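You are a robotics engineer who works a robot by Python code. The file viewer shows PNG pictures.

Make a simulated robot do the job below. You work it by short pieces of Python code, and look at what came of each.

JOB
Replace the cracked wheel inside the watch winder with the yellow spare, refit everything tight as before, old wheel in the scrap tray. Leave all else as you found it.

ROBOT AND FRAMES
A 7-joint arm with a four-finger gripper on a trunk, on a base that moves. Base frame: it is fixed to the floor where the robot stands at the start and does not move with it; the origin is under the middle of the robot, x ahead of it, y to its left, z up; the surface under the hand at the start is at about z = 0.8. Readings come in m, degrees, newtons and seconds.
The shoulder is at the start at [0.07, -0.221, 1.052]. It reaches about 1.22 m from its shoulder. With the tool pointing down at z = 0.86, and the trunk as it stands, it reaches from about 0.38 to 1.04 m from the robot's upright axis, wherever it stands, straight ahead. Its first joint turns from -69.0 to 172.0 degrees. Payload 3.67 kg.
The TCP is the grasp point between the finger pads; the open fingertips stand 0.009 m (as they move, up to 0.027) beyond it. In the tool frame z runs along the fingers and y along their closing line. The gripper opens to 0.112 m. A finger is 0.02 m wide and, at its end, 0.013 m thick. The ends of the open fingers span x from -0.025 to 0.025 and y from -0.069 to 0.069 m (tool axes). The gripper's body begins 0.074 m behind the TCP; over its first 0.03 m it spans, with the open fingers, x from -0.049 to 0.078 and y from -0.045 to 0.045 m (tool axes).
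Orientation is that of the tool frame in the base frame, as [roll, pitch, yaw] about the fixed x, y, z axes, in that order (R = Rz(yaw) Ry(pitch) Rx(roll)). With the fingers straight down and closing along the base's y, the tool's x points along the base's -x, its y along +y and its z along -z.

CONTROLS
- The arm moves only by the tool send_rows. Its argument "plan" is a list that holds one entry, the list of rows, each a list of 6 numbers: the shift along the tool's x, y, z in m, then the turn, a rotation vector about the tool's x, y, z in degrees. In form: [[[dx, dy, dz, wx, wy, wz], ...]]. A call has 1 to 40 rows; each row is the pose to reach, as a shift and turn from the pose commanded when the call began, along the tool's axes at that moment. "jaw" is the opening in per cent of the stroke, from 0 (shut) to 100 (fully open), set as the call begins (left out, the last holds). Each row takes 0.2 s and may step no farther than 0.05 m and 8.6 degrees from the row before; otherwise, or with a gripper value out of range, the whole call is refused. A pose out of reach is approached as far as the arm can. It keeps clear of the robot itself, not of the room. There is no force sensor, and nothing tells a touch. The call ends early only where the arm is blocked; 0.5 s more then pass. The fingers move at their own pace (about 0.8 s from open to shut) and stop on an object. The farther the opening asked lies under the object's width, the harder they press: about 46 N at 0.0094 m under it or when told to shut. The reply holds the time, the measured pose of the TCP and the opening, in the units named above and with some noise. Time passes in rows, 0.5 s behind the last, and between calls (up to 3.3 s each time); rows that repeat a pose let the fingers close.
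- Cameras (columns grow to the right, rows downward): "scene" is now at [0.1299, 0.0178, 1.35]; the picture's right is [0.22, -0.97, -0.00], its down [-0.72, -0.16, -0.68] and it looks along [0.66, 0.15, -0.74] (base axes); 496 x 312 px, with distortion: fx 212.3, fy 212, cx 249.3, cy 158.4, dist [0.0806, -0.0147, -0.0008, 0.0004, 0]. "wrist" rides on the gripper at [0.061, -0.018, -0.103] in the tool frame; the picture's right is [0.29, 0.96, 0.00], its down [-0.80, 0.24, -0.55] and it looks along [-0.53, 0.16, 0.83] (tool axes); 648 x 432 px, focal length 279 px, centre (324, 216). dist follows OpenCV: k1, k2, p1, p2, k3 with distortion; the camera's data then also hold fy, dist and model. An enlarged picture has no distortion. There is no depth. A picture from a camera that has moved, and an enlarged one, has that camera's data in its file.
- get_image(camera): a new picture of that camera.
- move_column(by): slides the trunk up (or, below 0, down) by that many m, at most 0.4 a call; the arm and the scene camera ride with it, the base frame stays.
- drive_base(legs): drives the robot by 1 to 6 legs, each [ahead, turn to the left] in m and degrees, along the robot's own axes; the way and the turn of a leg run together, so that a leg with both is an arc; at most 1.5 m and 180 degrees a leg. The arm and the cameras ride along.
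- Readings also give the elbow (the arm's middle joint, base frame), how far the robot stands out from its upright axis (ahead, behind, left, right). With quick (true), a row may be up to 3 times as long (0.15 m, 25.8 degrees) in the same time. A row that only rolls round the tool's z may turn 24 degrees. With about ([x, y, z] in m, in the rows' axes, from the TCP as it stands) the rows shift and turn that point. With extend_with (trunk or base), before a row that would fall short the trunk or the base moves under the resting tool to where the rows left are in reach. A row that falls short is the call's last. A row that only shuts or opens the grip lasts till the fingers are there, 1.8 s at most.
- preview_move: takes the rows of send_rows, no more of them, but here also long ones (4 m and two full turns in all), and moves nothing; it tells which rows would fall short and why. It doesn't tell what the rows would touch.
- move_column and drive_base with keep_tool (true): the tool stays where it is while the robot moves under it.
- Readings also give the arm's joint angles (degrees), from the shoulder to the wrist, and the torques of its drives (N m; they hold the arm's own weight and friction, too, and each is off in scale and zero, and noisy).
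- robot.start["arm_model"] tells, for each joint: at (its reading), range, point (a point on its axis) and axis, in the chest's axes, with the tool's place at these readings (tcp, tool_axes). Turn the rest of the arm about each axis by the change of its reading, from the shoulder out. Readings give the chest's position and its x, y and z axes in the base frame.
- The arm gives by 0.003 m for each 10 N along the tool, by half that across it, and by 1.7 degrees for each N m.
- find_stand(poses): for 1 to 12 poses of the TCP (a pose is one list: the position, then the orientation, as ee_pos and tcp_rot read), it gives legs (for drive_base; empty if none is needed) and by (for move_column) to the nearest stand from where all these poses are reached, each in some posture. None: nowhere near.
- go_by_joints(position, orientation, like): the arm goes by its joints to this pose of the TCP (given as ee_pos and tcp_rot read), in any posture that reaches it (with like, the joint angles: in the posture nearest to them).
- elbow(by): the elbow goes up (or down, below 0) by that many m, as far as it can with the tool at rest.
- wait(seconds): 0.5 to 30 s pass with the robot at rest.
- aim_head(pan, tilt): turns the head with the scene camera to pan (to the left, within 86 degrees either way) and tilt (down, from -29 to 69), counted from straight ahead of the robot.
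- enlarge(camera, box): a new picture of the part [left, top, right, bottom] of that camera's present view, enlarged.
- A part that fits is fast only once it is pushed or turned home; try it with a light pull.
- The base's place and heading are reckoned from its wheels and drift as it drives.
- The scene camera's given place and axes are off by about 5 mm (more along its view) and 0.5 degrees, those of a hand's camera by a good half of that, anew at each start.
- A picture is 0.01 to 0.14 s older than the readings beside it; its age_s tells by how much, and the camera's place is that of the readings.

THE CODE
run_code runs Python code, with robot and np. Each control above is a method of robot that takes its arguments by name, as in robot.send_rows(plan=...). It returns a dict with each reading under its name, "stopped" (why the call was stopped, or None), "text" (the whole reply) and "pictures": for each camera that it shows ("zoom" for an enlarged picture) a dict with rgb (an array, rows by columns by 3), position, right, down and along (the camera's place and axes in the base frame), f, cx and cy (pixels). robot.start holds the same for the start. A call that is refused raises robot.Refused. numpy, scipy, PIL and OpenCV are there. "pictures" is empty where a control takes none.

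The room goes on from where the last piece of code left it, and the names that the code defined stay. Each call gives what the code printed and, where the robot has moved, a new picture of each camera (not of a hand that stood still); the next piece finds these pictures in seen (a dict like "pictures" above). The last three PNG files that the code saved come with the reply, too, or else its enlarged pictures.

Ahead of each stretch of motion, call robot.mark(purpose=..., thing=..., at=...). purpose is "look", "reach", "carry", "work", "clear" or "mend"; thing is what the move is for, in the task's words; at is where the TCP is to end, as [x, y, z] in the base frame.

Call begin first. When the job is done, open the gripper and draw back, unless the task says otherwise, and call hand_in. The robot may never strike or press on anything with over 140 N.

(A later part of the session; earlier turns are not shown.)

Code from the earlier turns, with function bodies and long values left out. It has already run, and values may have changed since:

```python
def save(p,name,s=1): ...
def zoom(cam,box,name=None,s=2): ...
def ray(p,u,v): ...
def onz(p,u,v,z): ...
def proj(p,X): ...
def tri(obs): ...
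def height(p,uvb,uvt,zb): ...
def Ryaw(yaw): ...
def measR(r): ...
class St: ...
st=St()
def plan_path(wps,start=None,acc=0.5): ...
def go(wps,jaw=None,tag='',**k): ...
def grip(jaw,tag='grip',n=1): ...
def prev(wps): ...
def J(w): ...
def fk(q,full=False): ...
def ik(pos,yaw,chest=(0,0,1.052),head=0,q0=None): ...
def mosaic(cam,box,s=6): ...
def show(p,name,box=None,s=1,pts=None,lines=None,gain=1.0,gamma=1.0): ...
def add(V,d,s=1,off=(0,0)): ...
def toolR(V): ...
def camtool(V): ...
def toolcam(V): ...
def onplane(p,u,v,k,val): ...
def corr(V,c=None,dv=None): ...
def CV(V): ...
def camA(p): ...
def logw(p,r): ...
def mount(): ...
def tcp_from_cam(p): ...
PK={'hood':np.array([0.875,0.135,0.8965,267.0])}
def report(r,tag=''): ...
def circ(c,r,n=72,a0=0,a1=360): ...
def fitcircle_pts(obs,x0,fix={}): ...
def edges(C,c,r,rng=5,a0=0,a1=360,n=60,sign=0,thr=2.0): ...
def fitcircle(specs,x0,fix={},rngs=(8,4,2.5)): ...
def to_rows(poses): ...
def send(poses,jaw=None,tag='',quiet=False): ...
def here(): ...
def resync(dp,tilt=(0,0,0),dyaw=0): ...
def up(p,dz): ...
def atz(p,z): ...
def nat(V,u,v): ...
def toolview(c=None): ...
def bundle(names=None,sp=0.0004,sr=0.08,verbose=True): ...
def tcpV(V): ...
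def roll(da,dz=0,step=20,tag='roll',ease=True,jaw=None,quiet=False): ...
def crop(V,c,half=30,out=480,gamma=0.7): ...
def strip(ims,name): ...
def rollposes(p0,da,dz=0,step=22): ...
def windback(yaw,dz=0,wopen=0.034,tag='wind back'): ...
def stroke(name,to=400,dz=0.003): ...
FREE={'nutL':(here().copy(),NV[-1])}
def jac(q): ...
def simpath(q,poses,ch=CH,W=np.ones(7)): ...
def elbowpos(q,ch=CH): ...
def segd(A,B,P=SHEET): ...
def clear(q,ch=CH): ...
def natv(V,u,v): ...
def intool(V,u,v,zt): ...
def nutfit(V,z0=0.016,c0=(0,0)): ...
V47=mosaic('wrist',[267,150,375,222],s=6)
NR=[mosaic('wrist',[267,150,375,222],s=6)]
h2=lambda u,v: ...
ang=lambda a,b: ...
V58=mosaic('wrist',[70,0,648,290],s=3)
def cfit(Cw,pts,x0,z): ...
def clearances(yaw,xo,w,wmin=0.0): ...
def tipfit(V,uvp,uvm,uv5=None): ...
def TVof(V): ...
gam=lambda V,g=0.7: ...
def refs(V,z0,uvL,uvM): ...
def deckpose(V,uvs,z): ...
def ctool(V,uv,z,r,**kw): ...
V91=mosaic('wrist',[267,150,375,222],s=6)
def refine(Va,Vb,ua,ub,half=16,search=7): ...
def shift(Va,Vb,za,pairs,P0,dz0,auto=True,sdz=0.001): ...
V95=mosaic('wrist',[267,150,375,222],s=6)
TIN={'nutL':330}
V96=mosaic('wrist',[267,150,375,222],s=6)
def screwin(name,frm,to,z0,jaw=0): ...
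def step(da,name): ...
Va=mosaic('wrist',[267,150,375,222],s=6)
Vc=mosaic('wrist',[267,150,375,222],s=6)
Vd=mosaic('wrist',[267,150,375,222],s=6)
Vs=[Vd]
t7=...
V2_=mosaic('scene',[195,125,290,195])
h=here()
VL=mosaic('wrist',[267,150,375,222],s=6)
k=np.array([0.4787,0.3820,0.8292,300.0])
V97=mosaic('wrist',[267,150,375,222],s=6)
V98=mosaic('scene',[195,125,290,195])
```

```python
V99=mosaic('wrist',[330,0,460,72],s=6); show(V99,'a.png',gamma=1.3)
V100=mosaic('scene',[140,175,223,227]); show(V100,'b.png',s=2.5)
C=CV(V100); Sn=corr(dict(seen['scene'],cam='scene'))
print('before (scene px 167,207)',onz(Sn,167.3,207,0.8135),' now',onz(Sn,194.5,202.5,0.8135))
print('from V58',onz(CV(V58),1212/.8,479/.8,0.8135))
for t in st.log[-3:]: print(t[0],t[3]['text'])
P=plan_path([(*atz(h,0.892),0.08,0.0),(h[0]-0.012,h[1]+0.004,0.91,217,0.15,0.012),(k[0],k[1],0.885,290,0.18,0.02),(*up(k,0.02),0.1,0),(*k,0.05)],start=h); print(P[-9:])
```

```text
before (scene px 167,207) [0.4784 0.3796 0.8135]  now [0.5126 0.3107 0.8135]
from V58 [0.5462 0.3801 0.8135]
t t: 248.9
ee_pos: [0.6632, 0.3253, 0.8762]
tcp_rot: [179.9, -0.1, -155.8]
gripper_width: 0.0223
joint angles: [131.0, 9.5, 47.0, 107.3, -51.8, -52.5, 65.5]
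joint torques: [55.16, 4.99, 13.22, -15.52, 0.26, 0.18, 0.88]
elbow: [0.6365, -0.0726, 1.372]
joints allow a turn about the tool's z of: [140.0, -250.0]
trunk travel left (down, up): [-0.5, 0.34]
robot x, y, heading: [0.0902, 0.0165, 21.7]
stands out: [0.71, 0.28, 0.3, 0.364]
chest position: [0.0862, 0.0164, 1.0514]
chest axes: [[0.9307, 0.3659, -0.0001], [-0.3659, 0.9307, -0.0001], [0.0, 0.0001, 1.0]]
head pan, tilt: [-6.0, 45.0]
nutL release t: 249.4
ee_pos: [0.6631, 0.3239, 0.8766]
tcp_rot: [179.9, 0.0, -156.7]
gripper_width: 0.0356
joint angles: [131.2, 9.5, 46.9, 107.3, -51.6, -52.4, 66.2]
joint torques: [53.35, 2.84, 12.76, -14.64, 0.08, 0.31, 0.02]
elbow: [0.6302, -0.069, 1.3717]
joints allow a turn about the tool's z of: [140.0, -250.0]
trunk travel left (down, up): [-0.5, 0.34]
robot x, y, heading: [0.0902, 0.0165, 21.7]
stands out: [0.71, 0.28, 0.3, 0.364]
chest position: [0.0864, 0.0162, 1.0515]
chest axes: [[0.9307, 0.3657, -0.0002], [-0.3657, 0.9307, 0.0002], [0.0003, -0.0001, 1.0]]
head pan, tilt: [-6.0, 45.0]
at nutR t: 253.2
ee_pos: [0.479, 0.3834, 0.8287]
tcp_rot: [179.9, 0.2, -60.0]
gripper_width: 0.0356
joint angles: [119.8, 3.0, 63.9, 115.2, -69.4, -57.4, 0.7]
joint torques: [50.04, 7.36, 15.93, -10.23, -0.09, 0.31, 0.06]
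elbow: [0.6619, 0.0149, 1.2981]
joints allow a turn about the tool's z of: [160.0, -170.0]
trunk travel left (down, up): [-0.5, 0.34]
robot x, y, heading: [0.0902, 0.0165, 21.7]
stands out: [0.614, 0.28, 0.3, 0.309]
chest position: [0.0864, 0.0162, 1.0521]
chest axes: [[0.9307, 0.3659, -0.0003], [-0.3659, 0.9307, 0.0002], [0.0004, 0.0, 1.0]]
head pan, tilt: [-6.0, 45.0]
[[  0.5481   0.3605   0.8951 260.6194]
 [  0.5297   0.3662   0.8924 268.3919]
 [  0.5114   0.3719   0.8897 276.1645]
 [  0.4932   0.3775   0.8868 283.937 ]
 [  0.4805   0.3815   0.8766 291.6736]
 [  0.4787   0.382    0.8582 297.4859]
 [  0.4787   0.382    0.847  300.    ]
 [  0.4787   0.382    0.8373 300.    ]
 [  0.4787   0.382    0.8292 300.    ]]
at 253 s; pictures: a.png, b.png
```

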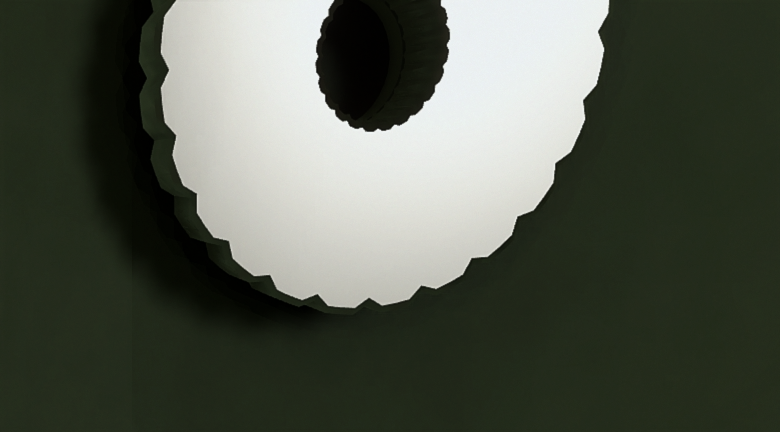

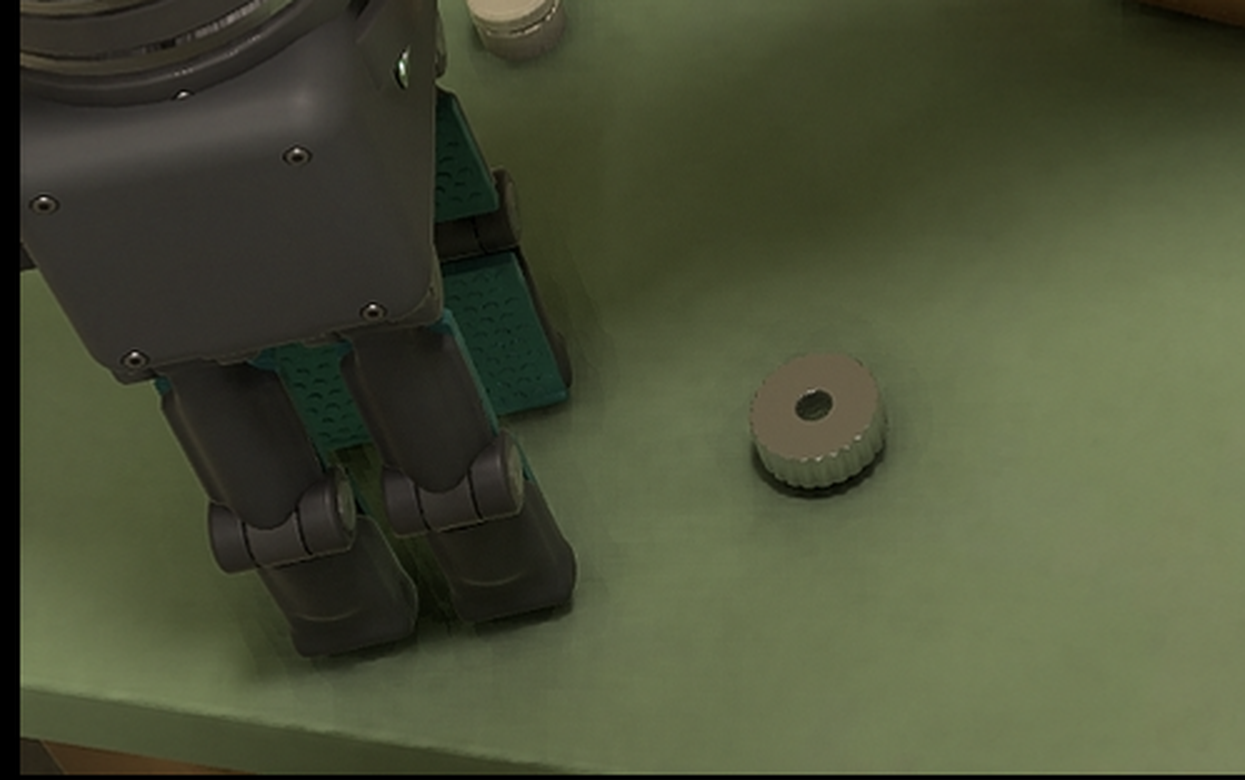

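```python
X=onz(CV(V100),813/2.5,404/2.5,0.8135); print(X, onz(CV(V99),383,45,0.8135))
k2=np.array([X[0],X[1]+0.0005,0.8292,310.0])
robot.mark(purpose='mend',thing='right nut',at=list(k2[:3]))
go([(*atz(k,0.862),0.08,0.012),(*atz(k2,0.862),0.1,0.006),(*atz(k2,0.849),0.05)],jaw=J(0.046),tag='over nutR')
V101=mosaic('wrist',[250,110,400,222],s=6); show(V101,'a.png')
```

```text
[0.513  0.3133 0.8135] [0.512  0.3156 0.8135]
over nutR t=255.2 cmd=[0.513  0.3138 0.849 ] yaw=310.0 err=[-0.3 -0.9  1.3] [-0.2 -0.1 -0.3] camerr=[-0.2 -2.   1.4] [-0.14 -0.02 -0.26] w=0.0457 stop=None
   q=[121.0, 12.3, 63.6, 121.5, -70.9, -59.9, -11.5] tau=[48.15, 1.12, 15.17, -9.91, -0.06, 0.31, 0.03]
at 255 s; pictures: scene, wrist, a.png
```

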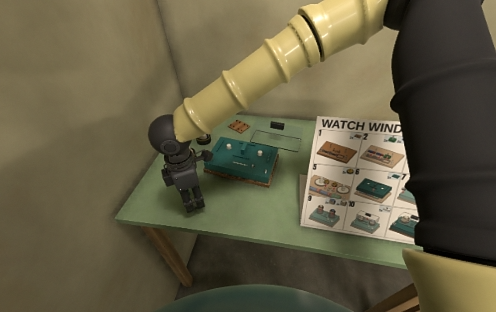

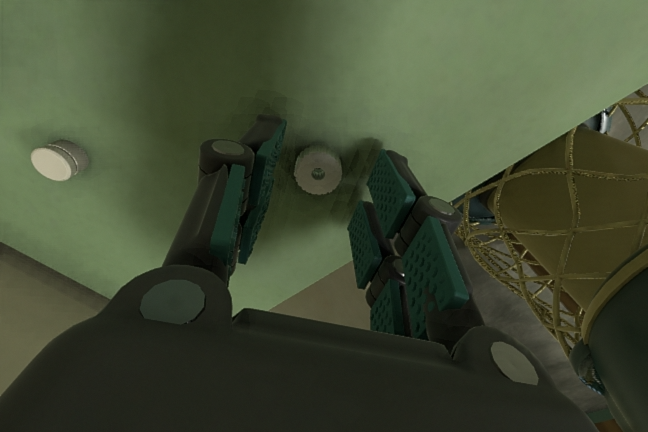

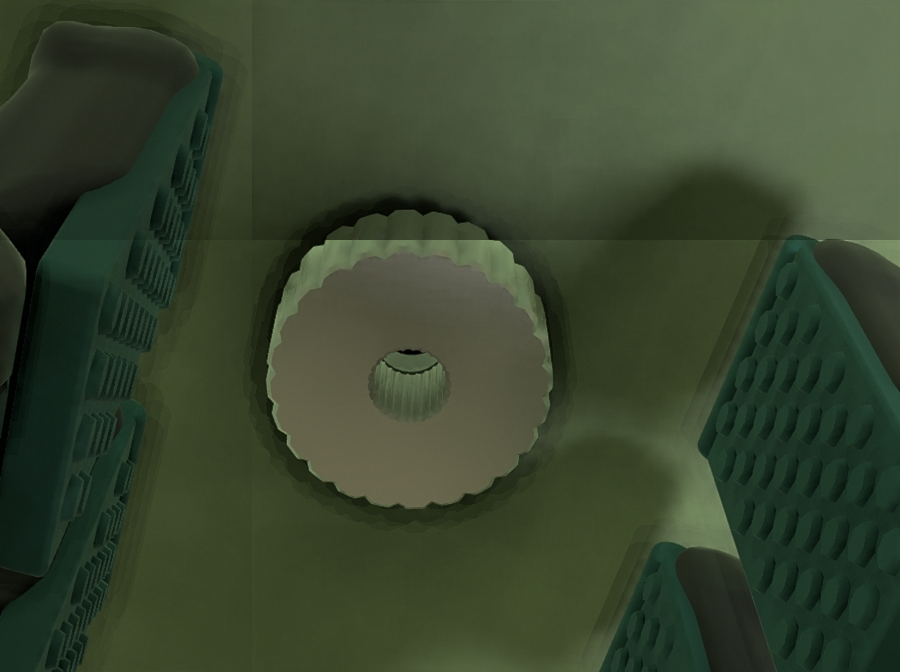

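```python
X=intool(V101,410,385,0.0365)-np.array([-0.001,0.0003,0]); d=Ryaw(310).apply([X[0],X[1],0]); print(X*1000,d*1000)
k3=np.array([k2[0]+d[0],k2[1]+d[1],0.8290,310.0])
go([(*atz(k3,0.845),0.03,0.002),(*k3,0.04)],tag='at nutR')
grip(0,'nutR grip')
V102=mosaic('wrist',[267,150,375,222],s=6); strip([crop(V,(321,185),32) for V in (NR[-1],V102)],'a.png')
g=np.array([0.6549,0.1293,0.8768,425.0])
wR=[(*up(k3,0.012),0.06,0),(k3[0]+0.008,k3[1]-0.008,0.905,330,0.15,0.02),(g[0],g[1],0.91,417,0.15,0.01),(*atz(g,0.8925),0.05)]
P=plan_path(wR); Q=simpath(st.last['joint angles'],np.r_[P,[[g[0],g[1],0.877,y] for y in (425,430,435)]]); CL=np.array([clear(q) for q in Q]); print(CL.min(0).round(3),Q[-1].round(0))
Q=simpath(Q[-1],[[g[0],g[1],0.877,y] for y in np.arange(430,49,-10)] if False else [np.array([g[0],g[1],0.877,y]) for y in np.arange(430,49,-10)]); print(Q[-1].round(0),np.array([clear(q) for q in Q]).min(0).round(3))
```

```text
[-1.3115 -1.3101 36.5   ] [ 0.1606  1.8468 -0.    ]
at nutR t=256.2 cmd=[0.5132 0.3156 0.829 ] yaw=310.0 err=[ 0.3  0.8 -0.4] [-0.1  0.  -0.4] camerr=[ 1.3 -1.1 -1.2] [-0.23  0.06 -0.31] w=0.0457 stop=None
   q=[119.6, 11.5, 62.4, 121.2, -72.8, -58.8, -10.6] tau=[50.59, 2.2, 15.4, -9.03, -0.05, 0.29, -0.04]
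nutR grip t=256.7 cmd=[0.5132 0.3156 0.829 ] yaw=310.0 err=[-0.2  0.1  0.1] [-0.1  0.  -0. ] camerr=[-0.3 -1.1  0.6] [-0.16  0.02  0.  ] w=0.0223 stop=None
   q=[119.6, 11.5, 62.4, 121.2, -72.8, -58.8, -10.9] tau=[49.73, 2.12, 15.52, -9.09, -0.07, 0.25, 0.08]
[0.067 0.045 0.015 0.056 0.162 1.193] [ 112.   44.   71.  127.  -79.  -78. -155.]
[142.  25.  34. 127. -58. -47. 217.] [0.068 0.046 0.015 0.056 0.015 1.194]
at 257 s; pictures: scene, wrist, a.png
```

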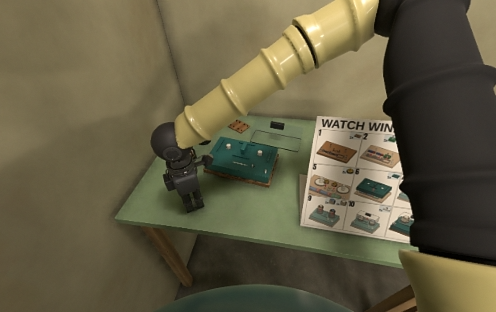

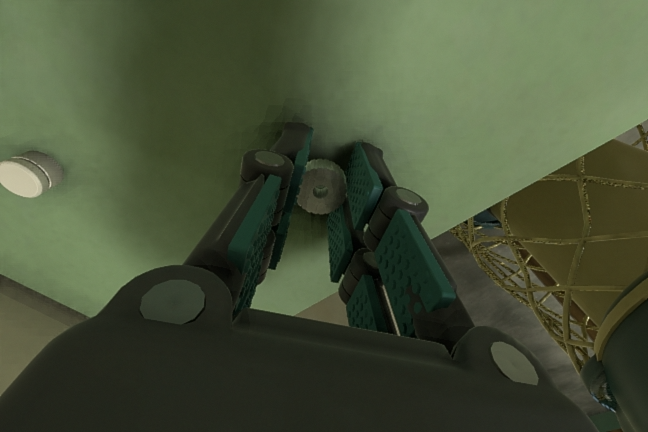

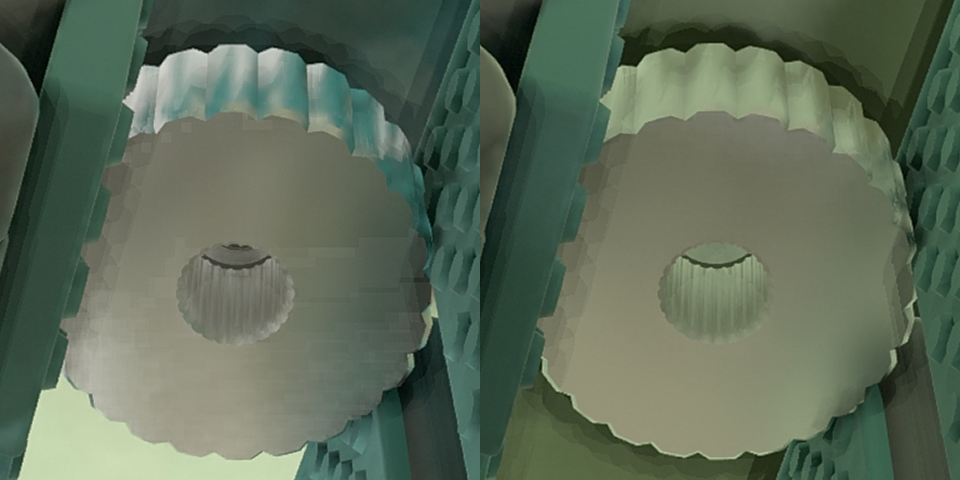

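```python
def nullmove(q,by):
    q=np.array(q,float); z0=elbowpos(q)[0][2]
    for i in range(400):
        n=np.linalg.svd(jac(q))[2][-1]; 
        if elbowpos(q+n*0.1)[0][2]<elbowpos(q)[0][2]: n=-n
        q=q+n*0.5
        if elbowpos(q)[0][2]>z0+by: break
    return q
for by in (0.05,0.07,0.09):
    q=nullmove(st.last['joint angles'],by); Q=simpath(q,np.r_[P,[[g[0],g[1],0.877,y] for y in (425,430,435)]]); print(by,q.round(0),Q[-1].round(0),clear(Q[-1]).round(3))
robot.mark(purpose='carry',thing='right nut',at=list(up(g,0.004)[:3]))
go([(*up(k3,0.02),0.06)],tag='lift')
r=robot.elbow(by=0.08); st.last=r; report(r,'elbow'); print(r['elbow'])
wR=[(k3[0]+0.008,k3[1]-0.008,0.905,330,0.15,0.02),(g[0],g[1],0.91,417,0.15,0.01),(*atz(g,0.8925),0.05)]
P=plan_path(wR); Q=simpath(st.last['joint angles'],np.r_[P,[[g[0],g[1],0.877,y] for y in (425,430,435)]]); CL=np.array([clear(q) for q in Q]); print(CL.min(0).round(3),Q[-1].round(0))
assert CL[:,:5].min()>0.028
```

```text
0.05 [126.   8.  56. 121. -67. -51. -14.] [ 118.   43.   65.  127.  -77.  -74. -156.] [0.099 0.068 0.022 0.056 0.165 1.225]
0.07 [129.   6.  54. 121. -64. -48. -16.] [ 119.   42.   63.  127.  -76.  -72. -156.] [0.111 0.077 0.025 0.056 0.165 1.238]
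0.09 [132.   3.  51. 121. -60. -44. -19.] [ 122.   41.   60.  127.  -75.  -70. -157.] [0.126 0.088 0.029 0.056 0.165 1.253]
lift t=257.7 cmd=[0.5132 0.3156 0.849 ] yaw=310.0 err=[-0.2  1.1 -0.3] [-0.2 -0.1 -0. ] camerr=[ 0.3 -1.3 -1.7] [-0.23  0.01  0.05] w=0.0223 stop=None
   q=[121.0, 12.0, 63.5, 121.1, -70.8, -59.8, -11.9] tau=[50.41, 2.44, 16.07, -10.15, 0.05, 0.14, -0.06]
elbow t=258.7 cmd=[0.5132 0.3156 0.849 ] yaw=310.0 err=[-2.   0.7 -0.4] [-0.2 -0.1 -0. ] camerr=[-1.2 -0.6 -0.5] [-0.19 -0.02  0.01] w=0.0223 stop=None
   q=[130.1, 6.7, 55.2, 121.2, -62.2, -49.4, -17.3] tau=[45.86, 8.77, 13.38, -11.89, 0.03, 0.06, 0.07]
[0.6271, -0.0402, 1.3687]
[0.111 0.077 0.025 0.056 0.162 1.238] [ 119.   42.   63.  127.  -76.  -72. -156.]
Traceback (most recent call last):
  File "code93", line 17, in <module>
    assert CL[:,:5].min()>0.028
           ^^^^^^^^^^^^^^^^^^^^
AssertionError
at 259 s; pictures: scene, wrist
```

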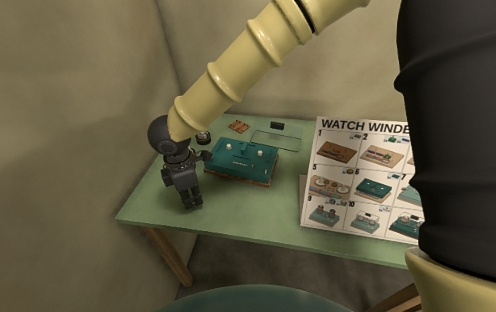

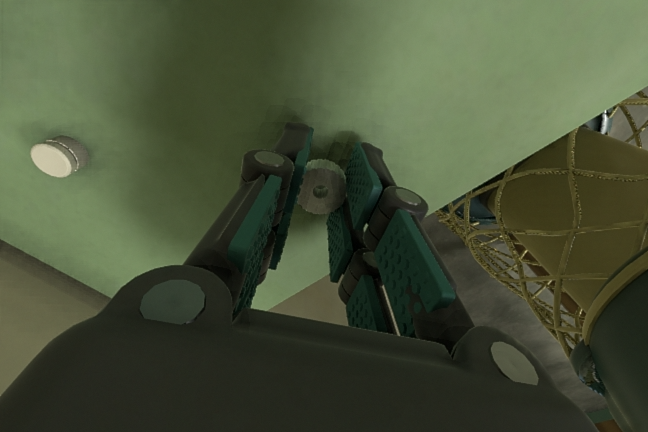

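```python
for by in (0.0,0.03,0.05):
    q=nullmove(st.last['joint angles'],by) if by else st.last['joint angles']; Q=simpath(q,np.r_[P,[[g[0],g[1],0.877,y] for y in (425,430,435)]]); Q2=simpath(Q[-1],[np.array([g[0],g[1],0.877,y]) for y in np.arange(425,54,-10)]); print(by,np.round(q),Q[-1].round(0),clear(Q[-1]).round(3),Q2[-1].round(0))
r=robot.elbow(by=0.045); st.last=r; report(r,'elbow'); print(r['elbow'])
Q=simpath(st.last['joint angles'],np.r_[P,[[g[0],g[1],0.877,y] for y in (425,430,435)]]); CL=np.array([clear(q) for q in Q]); print(CL.min(0).round(3),Q[-1].round(0))
assert CL[:,:5].min()>0.026
go(wR,tag='over studR')
V103=mosaic('wrist',[230,0,620,260],s=3); show(V103,'a.png'); show(FREE['nutR_view'],'b.png')
```

```text
0.0 [130.   7.  55. 121. -62. -49. -17.] [ 119.   42.   63.  127.  -76.  -72. -156.] [0.111 0.077 0.025 0.056 0.165 1.238] [153.   3.  17. 127. -21. -30. 179.]
0.03 [135.   3.  51. 121. -56. -44. -22.] [ 123.   40.   59.  127.  -75.  -69. -157.] [0.133 0.094 0.031 0.056 0.165 1.261] [155.  -6.  12. 127.   1. -28. 159.]
0.05 [138.   1.  48. 121. -51. -40. -26.] [ 125.   39.   56.  127.  -73.  -67. -158.] [0.15  0.107 0.034 0.056 0.165 1.278] [156. -12.   8. 127.  16. -29. 145.]
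elbow t=259.6 cmd=[0.5132 0.3156 0.849 ] yaw=310.0 err=[-1.9  0.7 -0.3] [-0.1  0.  -0. ] camerr=[-1.2 -0.6 -0.5] [-0.14 -0.    0.02] w=0.0223 stop=None
   q=[135.9, 2.2, 49.9, 121.2, -54.4, -42.6, -23.0] tau=[43.59, 11.53, 11.38, -12.27, -0.12, 0.13, 0.07]
[0.5852, -0.0184, 1.4132]
[0.14  0.099 0.032 0.056 0.162 1.268] [ 124.   40.   57.  127.  -74.  -68. -157.]
over studR t=263.4 cmd=[0.6549 0.1293 0.8925] yaw=425.0 err=[ 1.1 -0.2 -1.2] [-0.  -0.1 -0.1] camerr=[ 0.  -1.7 -2.2] [-0.14  0.02 -0.1 ] w=0.0223 stop=None
   q=[126.3, 39.5, 56.5, 126.5, -71.8, -67.9, -148.3] tau=[45.99, -13.92, 16.46, -9.94, 0.03, 0.14, 0.04]
at 263 s; pictures: scene, wrist, a.png, b.png
```

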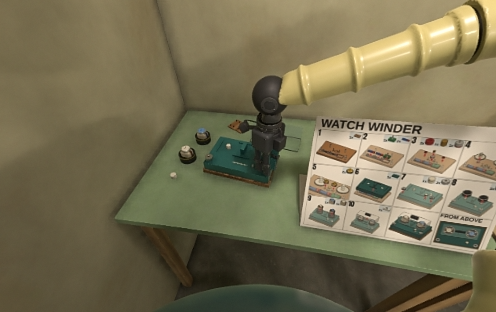

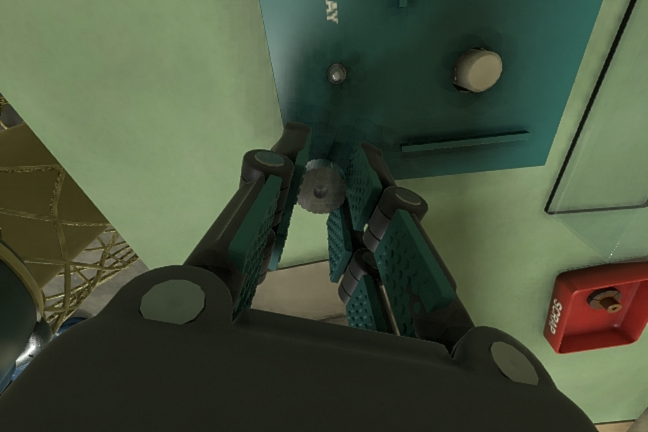

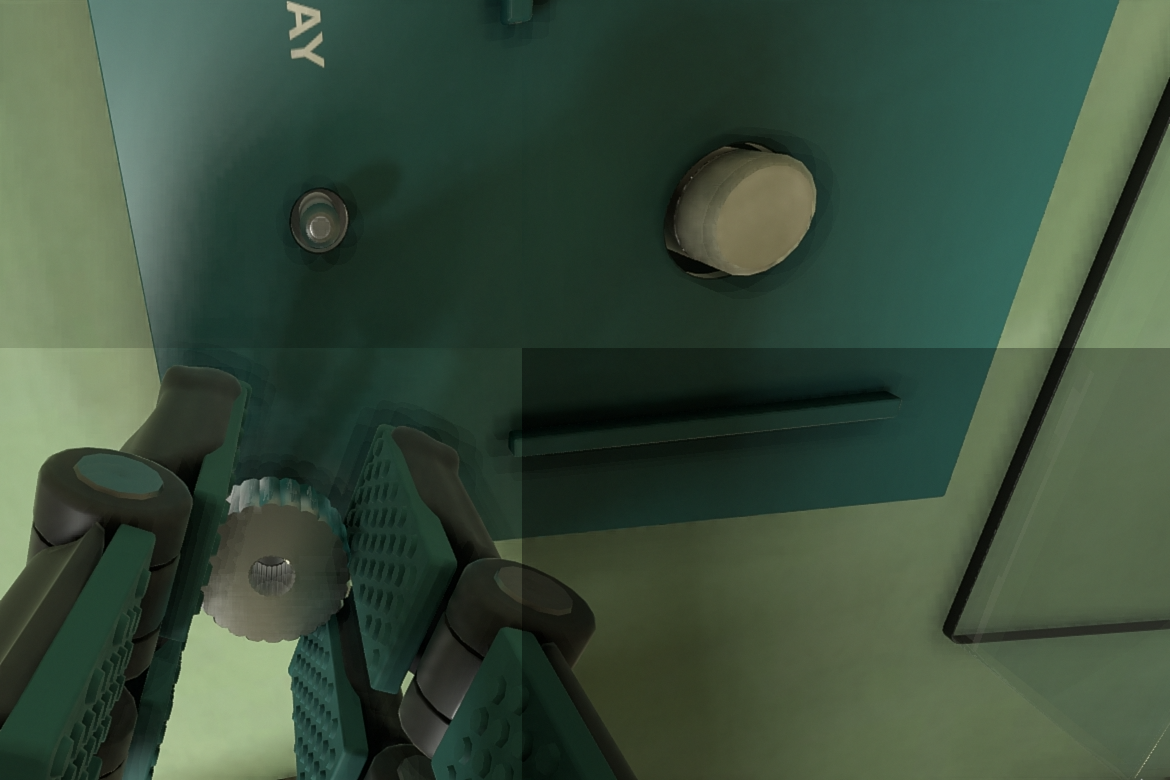

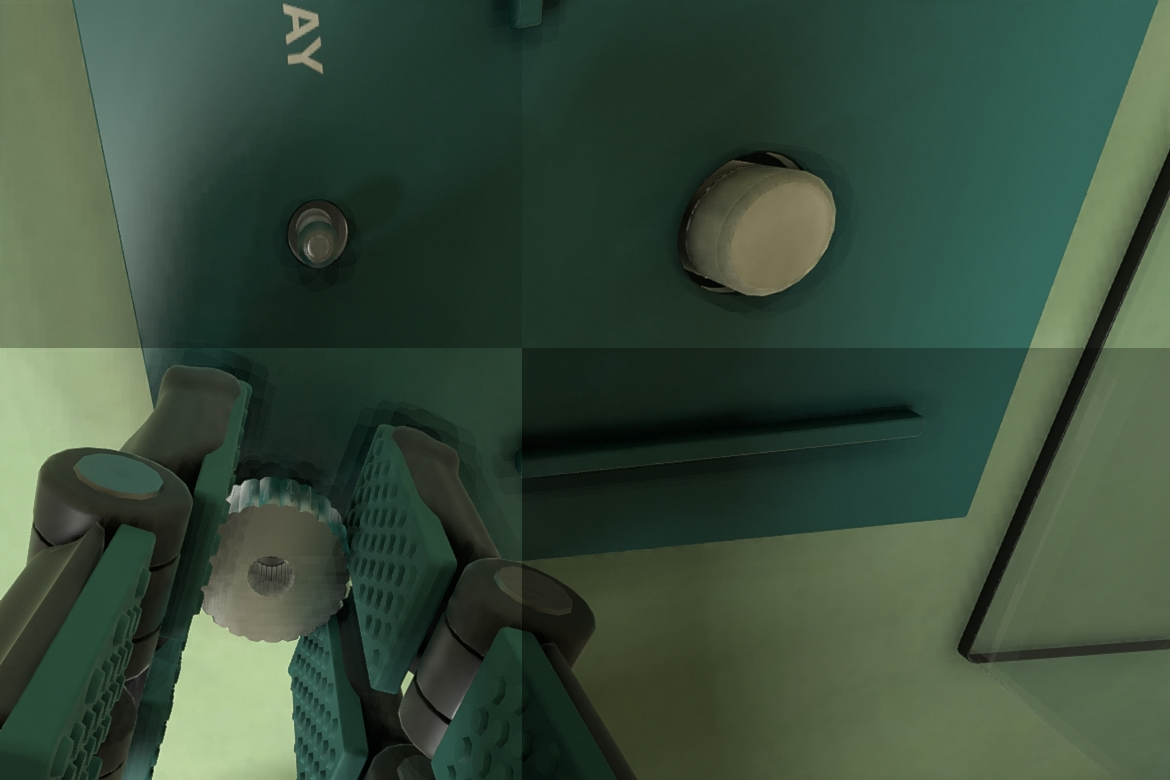

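```python
Vr=FREE['nutR_view']
nut_ref=intool(Vr,271.5,576,0.015); nut_now=intool(V103,272,575.5,0.015)
P0=np.array([nut_ref[0],nut_ref[1],0.0255]); za=0.8832-0.8463
P=shift(Vr,V103,za,[((967,516),(944,495),0),((315,62),(316,57),0,14),((318,234),(319,221),0,36),((915,428),(893,408),0.004),((528,20),(518,16),0.004,12)],P0,0.008)
dzz=P[2]-P0[2]; print((P-nut_now)*1000)
P=shift(Vr,V103,za,[((317,247),(319,230),0.010,11),((782,231),(763,213),0.0127,58)],P0,dzz,sdz=0.0002); print((P-nut_now)*1000)
```

```text
match (944, 495) [945.  495.4] 0.99
  match (316, 57) [317.3  56.5] 0.98
  match (319, 221) [319.8 217.5] 0.83
  match (893, 408) [891.6 409.3] 0.99
  match (518, 16) [518.7  16.1] 0.92
  shift mm [1.08 0.07 7.95] rot [-0.22 -0.01  0.1 ] res [-1.   0.   0.  -1.2 -0.   2.5  0.3 -0.6  0.4 -0.5]
[ 0.9681  0.024  18.4516]
  match (319, 230) [319.2 227.6] 0.93
  match (763, 213) [762.7 212.7] 0.96
  shift mm [1.6  0.03 7.87] rot [-0.03  0.03  0.1 ] res [ 0.3  0.  -0.3 -0.1]
[ 1.4921 -0.0213 18.374 ]
at 263 s; pictures: none, as the robot has not moved
```

```python
d=Ryaw(425).apply([0.0014,0.0,0]); g=g+np.r_[d[:2],0,0]; GR=g.copy(); print(g)
robot.mark(purpose='work',thing='right nut',at=list(g[:3]))
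go([(*atz(g,0.8915),0.008,0),(*atz(g,0.8795),0.015)],tag='nut on stud')
V104=mosaic('wrist',[267,150,375,222],s=6)
strip([crop(V,(321,188),14) for V in (V95,V104,NR[2])],'a.png')
```

```text
[  0.6555   0.1306   0.8768 425.    ]
nut on stud t=264.7 cmd=[0.6555 0.1306 0.8795] yaw=425.0 err=[ 0.2 -0.9  1.6] [-0.2 -0.  -0.1] camerr=[ 1.2 -1.1  0.8] [-0.19  0.03 -0.13] w=0.022 stop=None
   q=[125.6, 39.0, 55.8, 126.4, -72.8, -67.1, -147.8] tau=[43.01, -14.87, 15.86, -9.19, 0.03, 1.35, -0.04]
at 265 s; pictures: scene, wrist, a.png
```

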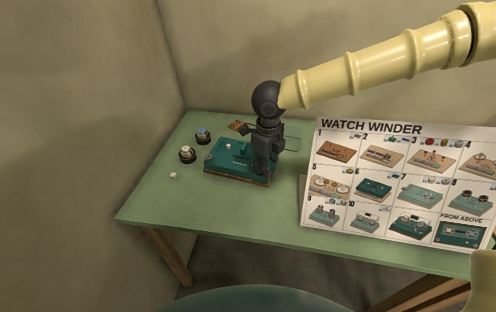

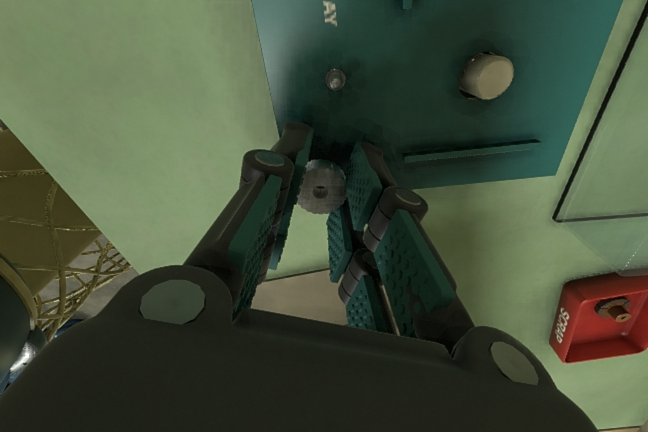

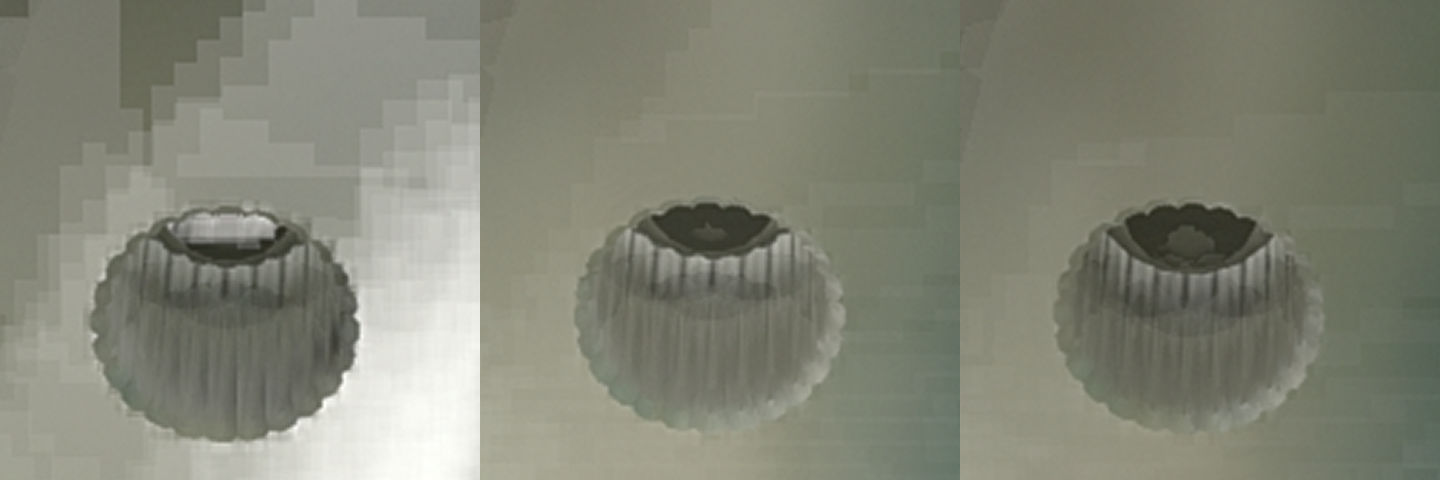

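```python
P=np.array(rollposes(here(),55-425,-0.0011,step=20)); f=np.linspace(0,1,len(P)+1)[1:,None]; P[:,:2]+=f*np.array([-0.0004,-0.0006])
send(P,tag='screw 1'); TIN['nutR']=370; print(st.last['elbow'])
V105=mosaic('wrist',[267,150,375,222],s=6)
strip([crop(V,(321,188),14) for V in (V104,V105,V96)],'a.png')
```

```text
screw 1 t=269.1 cmd=[0.6551 0.13   0.8784] yaw=55.0 err=[0.7 0.4 0.5] [ 0.  -0.3 -0.2] camerr=[ 0.2 -0.9  0.2] [ 0.09 -0.26 -0.25] w=0.022 stop=None
   q=[156.4, -10.7, 9.1, 126.7, 12.7, -28.4, 148.3] tau=[35.84, 8.56, 0.48, -14.76, 0.17, 0.66, 0.05]
[0.4194, 0.0158, 1.5051]
at 269 s; pictures: scene, wrist, a.png
```

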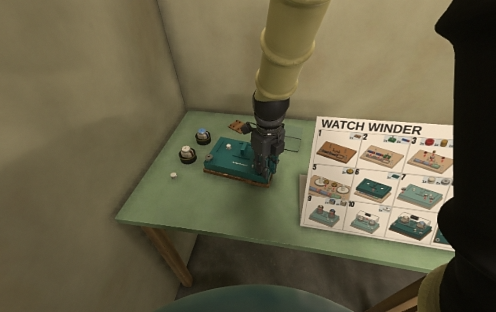

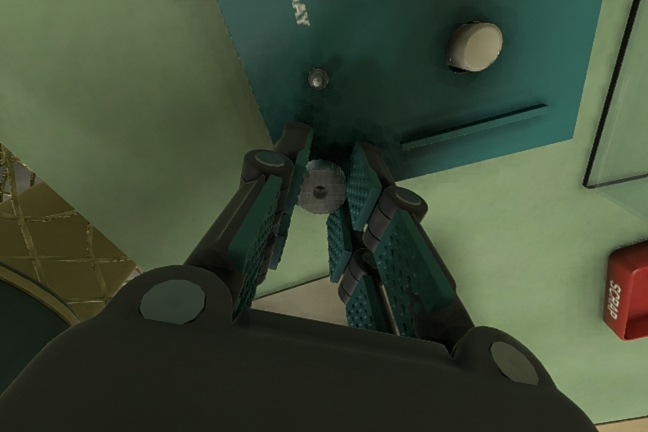

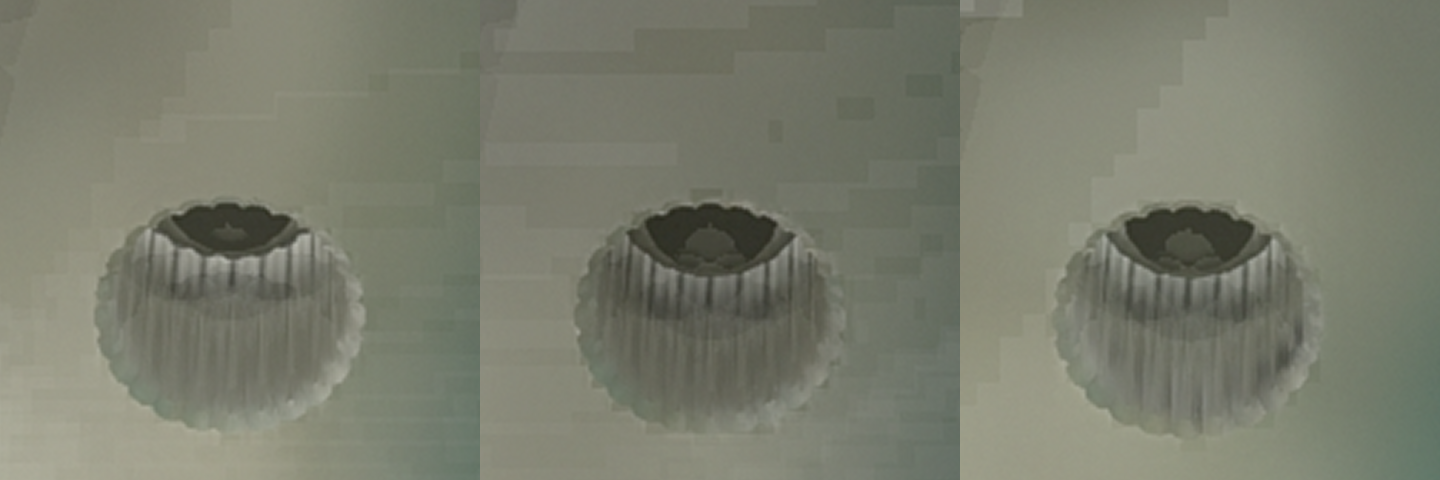

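```python
SR=[screwin('nutR',435,45,z) for z in (0.8785,0.8780)]
SR.append(screwin('nutR',435,150,0.8778))
strip([crop(V,(321,188),14,out=360) for V in (SR[0][1],SR[1][1],SR[2][1],V47)],'a.png')
V=mosaic('scene',[195,125,290,195]); show(V,'b.png',s=2)
```

```text
wind forward t=273.9 cmd=[0.6551 0.13   0.8785] yaw=435.0 err=[-0.2 -0.9 -0.1] [ 0.1 -0.1 -0.1] camerr=[-0.4 -0.6 -0.2] [ 0.1  -0.15 -0.03] w=0.0336 stop=None
   q=[124.1, 39.7, 57.1, 126.7, -74.1, -67.7, -157.1] tau=[45.81, -12.45, 16.27, -9.56, -0.05, 0.38, 0.02]
nutR grip t=274.4 cmd=[0.6551 0.13   0.8785] yaw=435.0 err=[ 0.3 -1.1 -0.3] [ 0.2 -0.1 -0. ] camerr=[ 0.  -0.8 -0.4] [ 0.12 -0.19  0.05] w=0.0224 stop=None
   q=[124.1, 39.7, 57.0, 126.7, -74.2, -67.7, -157.2] tau=[45.61, -12.91, 15.91, -8.45, 0.02, 0.36, 0.01]
nutR screw t=279.1 cmd=[0.6551 0.13   0.8774] yaw=45.0 err=[-0.3 -0.2 -0.6] [ 0.2 -0.2 -0.3] camerr=[ 0.5 -1.9 -0.9] [ 0.08 -0.1  -0.33] w=0.0219 stop=None
   q=[156.3, -12.0, 8.5, 126.7, 15.6, -28.5, 155.7] tau=[39.25, 11.48, -0.43, -16.02, 0.13, 0.7, 0.11]
   total 760
wind forward t=283.7 cmd=[0.6551 0.13   0.878 ] yaw=435.0 err=[ 0.6 -0.2 -0.3] [ 0.2 -0.1  0.3] camerr=[-0.6 -0.5 -0.5] [ 0.25 -0.14  0.21] w=0.0337 stop=None
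   q=[123.8, 40.0, 57.5, 126.7, -74.1, -68.0, -157.5] tau=[45.23, -13.06, 16.37, -8.81, -0.07, 0.35, 0.11]
nutR grip t=284.2 cmd=[0.6551 0.13   0.878 ] yaw=435.0 err=[ 0.8 -0.4 -0.6] [ 0.2  0.1 -0.1] camerr=[ 0.6 -1.3 -0.3] [ 0.22  0.01 -0.1 ] w=0.022 stop=None
   q=[123.9, 40.0, 57.4, 126.7, -74.1, -67.9, -157.1] tau=[45.34, -12.15, 16.46, -9.17, -0.05, 0.2, 0.04]
nutR screw t=288.8 cmd=[0.6551 0.13   0.8769] yaw=45.0 err=[ 0.8 -0.5  0.2] [ 0.1  0.1 -0.3] camerr=[ 0.4 -2.4  0.1] [ 0.18  0.06 -0.28] w=0.0217 stop=None
   q=[156.0, -10.3, 9.4, 126.7, 12.0, -28.2, 159.0] tau=[38.97, 10.76, -0.39, -16.43, -0.02, 0.57, -0.02]
   total 1150
wind forward t=293.5 cmd=[0.6551 0.13   0.8778] yaw=435.0 err=[ 0.2  0.3 -0.8] [-0.  -0.1  0.1] camerr=[ 1.1 -0.9  0.1] [ 0.   -0.07  0.23] w=0.0333 stop=None
   q=[123.6, 40.0, 57.9, 126.6, -74.2, -68.5, -157.3] tau=[45.51, -12.42, 16.22, -9.23, 0.0, 0.27, 0.09]
nutR grip t=294.0 cmd=[0.6551 0.13   0.8778] yaw=435.0 err=[ 0.1  0.1 -1.3] [0.1 0.1 0.1] camerr=[ 0.9 -1.1 -0.3] [0.04 0.03 0.26] w=0.0227 stop=None
   q=[123.5, 40.1, 57.8, 126.6, -74.1, -68.4, -157.4] tau=[45.84, -13.17, 16.08, -9.88, -0.33, 0.04, 0.09]
nutR screw t=297.6 cmd=[0.6551 0.13   0.877 ] yaw=150.0 err=[ 1.5  0.3 -1.6] [-0.   0.  -0.4] camerr=[-1.7 -2.2 -0.8] [-0.13  0.07 -0.38] w=0.0228 stop=None
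   q=[150.5, 9.1, 21.4, 126.6, -34.5, -32.9, 96.8] tau=[40.4, -2.45, 7.87, -14.73, 0.17, 0.91, 0.05]
   total 1435
at 298 s; pictures: scene, wrist, a.png, b.png
```

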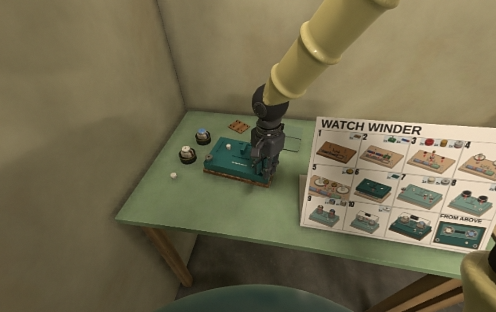

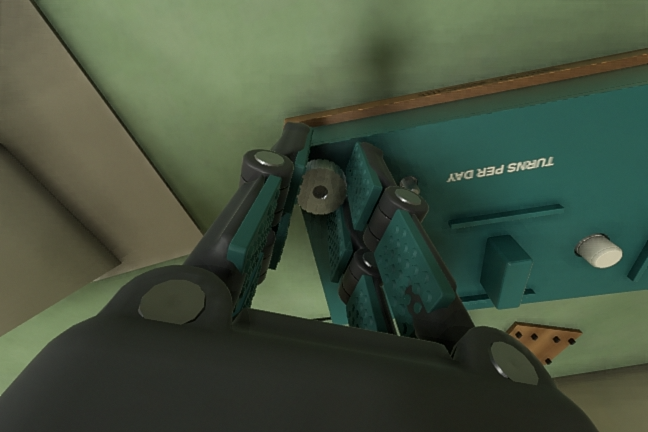

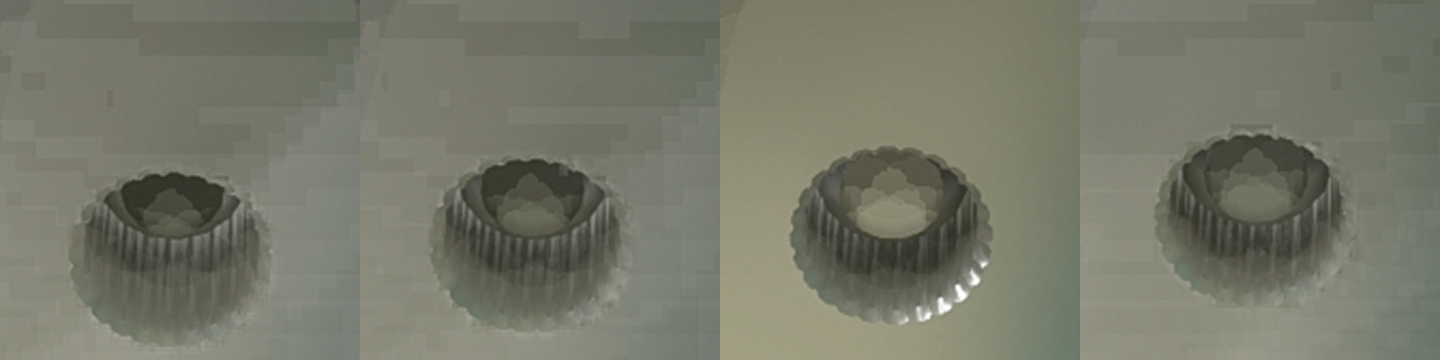

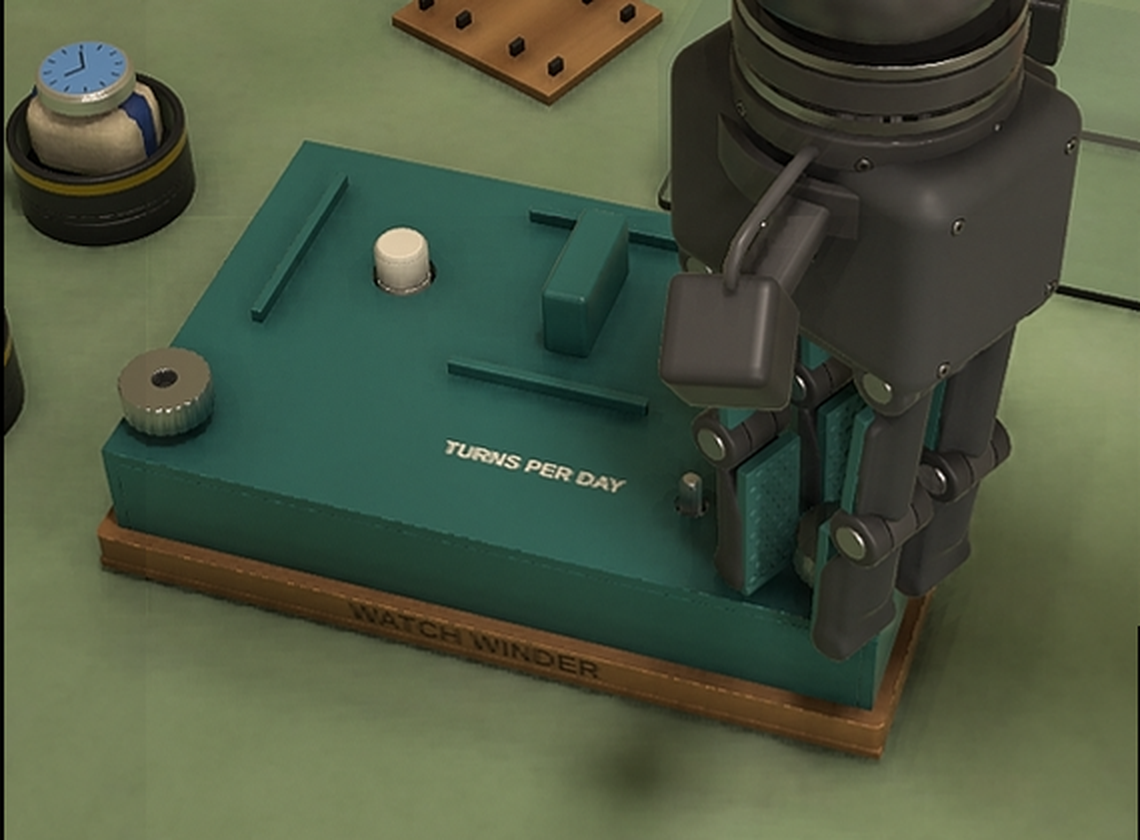

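```python
Vs=[SR[2][1]]; t7=0
while t7<0.78 and st.yaw>60:
    t7,ey=step(-14 if t7<0.2 else -7,'nutR')
    if t7>0.5: Vs.append(mosaic('wrist',[267,150,375,222],s=6))
strip([crop(V,(321,185),32,out=360) for V in ([Vs[0]]+Vs[1:][-3:])],'a.png')
V=mosaic('scene',[195,125,290,195]); show(V,'b.png',s=2)
```

```text
yaw 136 total 1449 tau7 0.32 yawerr 0.30 q7 105.6 w 0.0228
yaw 129 total 1456 tau7 0.43 yawerr 0.30 q7 110.5 w 0.0228
yaw 122 total 1463 tau7 0.47 yawerr 0.60 q7 114.3 w 0.0228
yaw 115 total 1470 tau7 0.69 yawerr 1.20 q7 118.0 w 0.0228
yaw 108 total 1477 tau7 0.83 yawerr 1.30 q7 122.6 w 0.0228
at 301 s; pictures: scene, wrist, a.png, b.png
```

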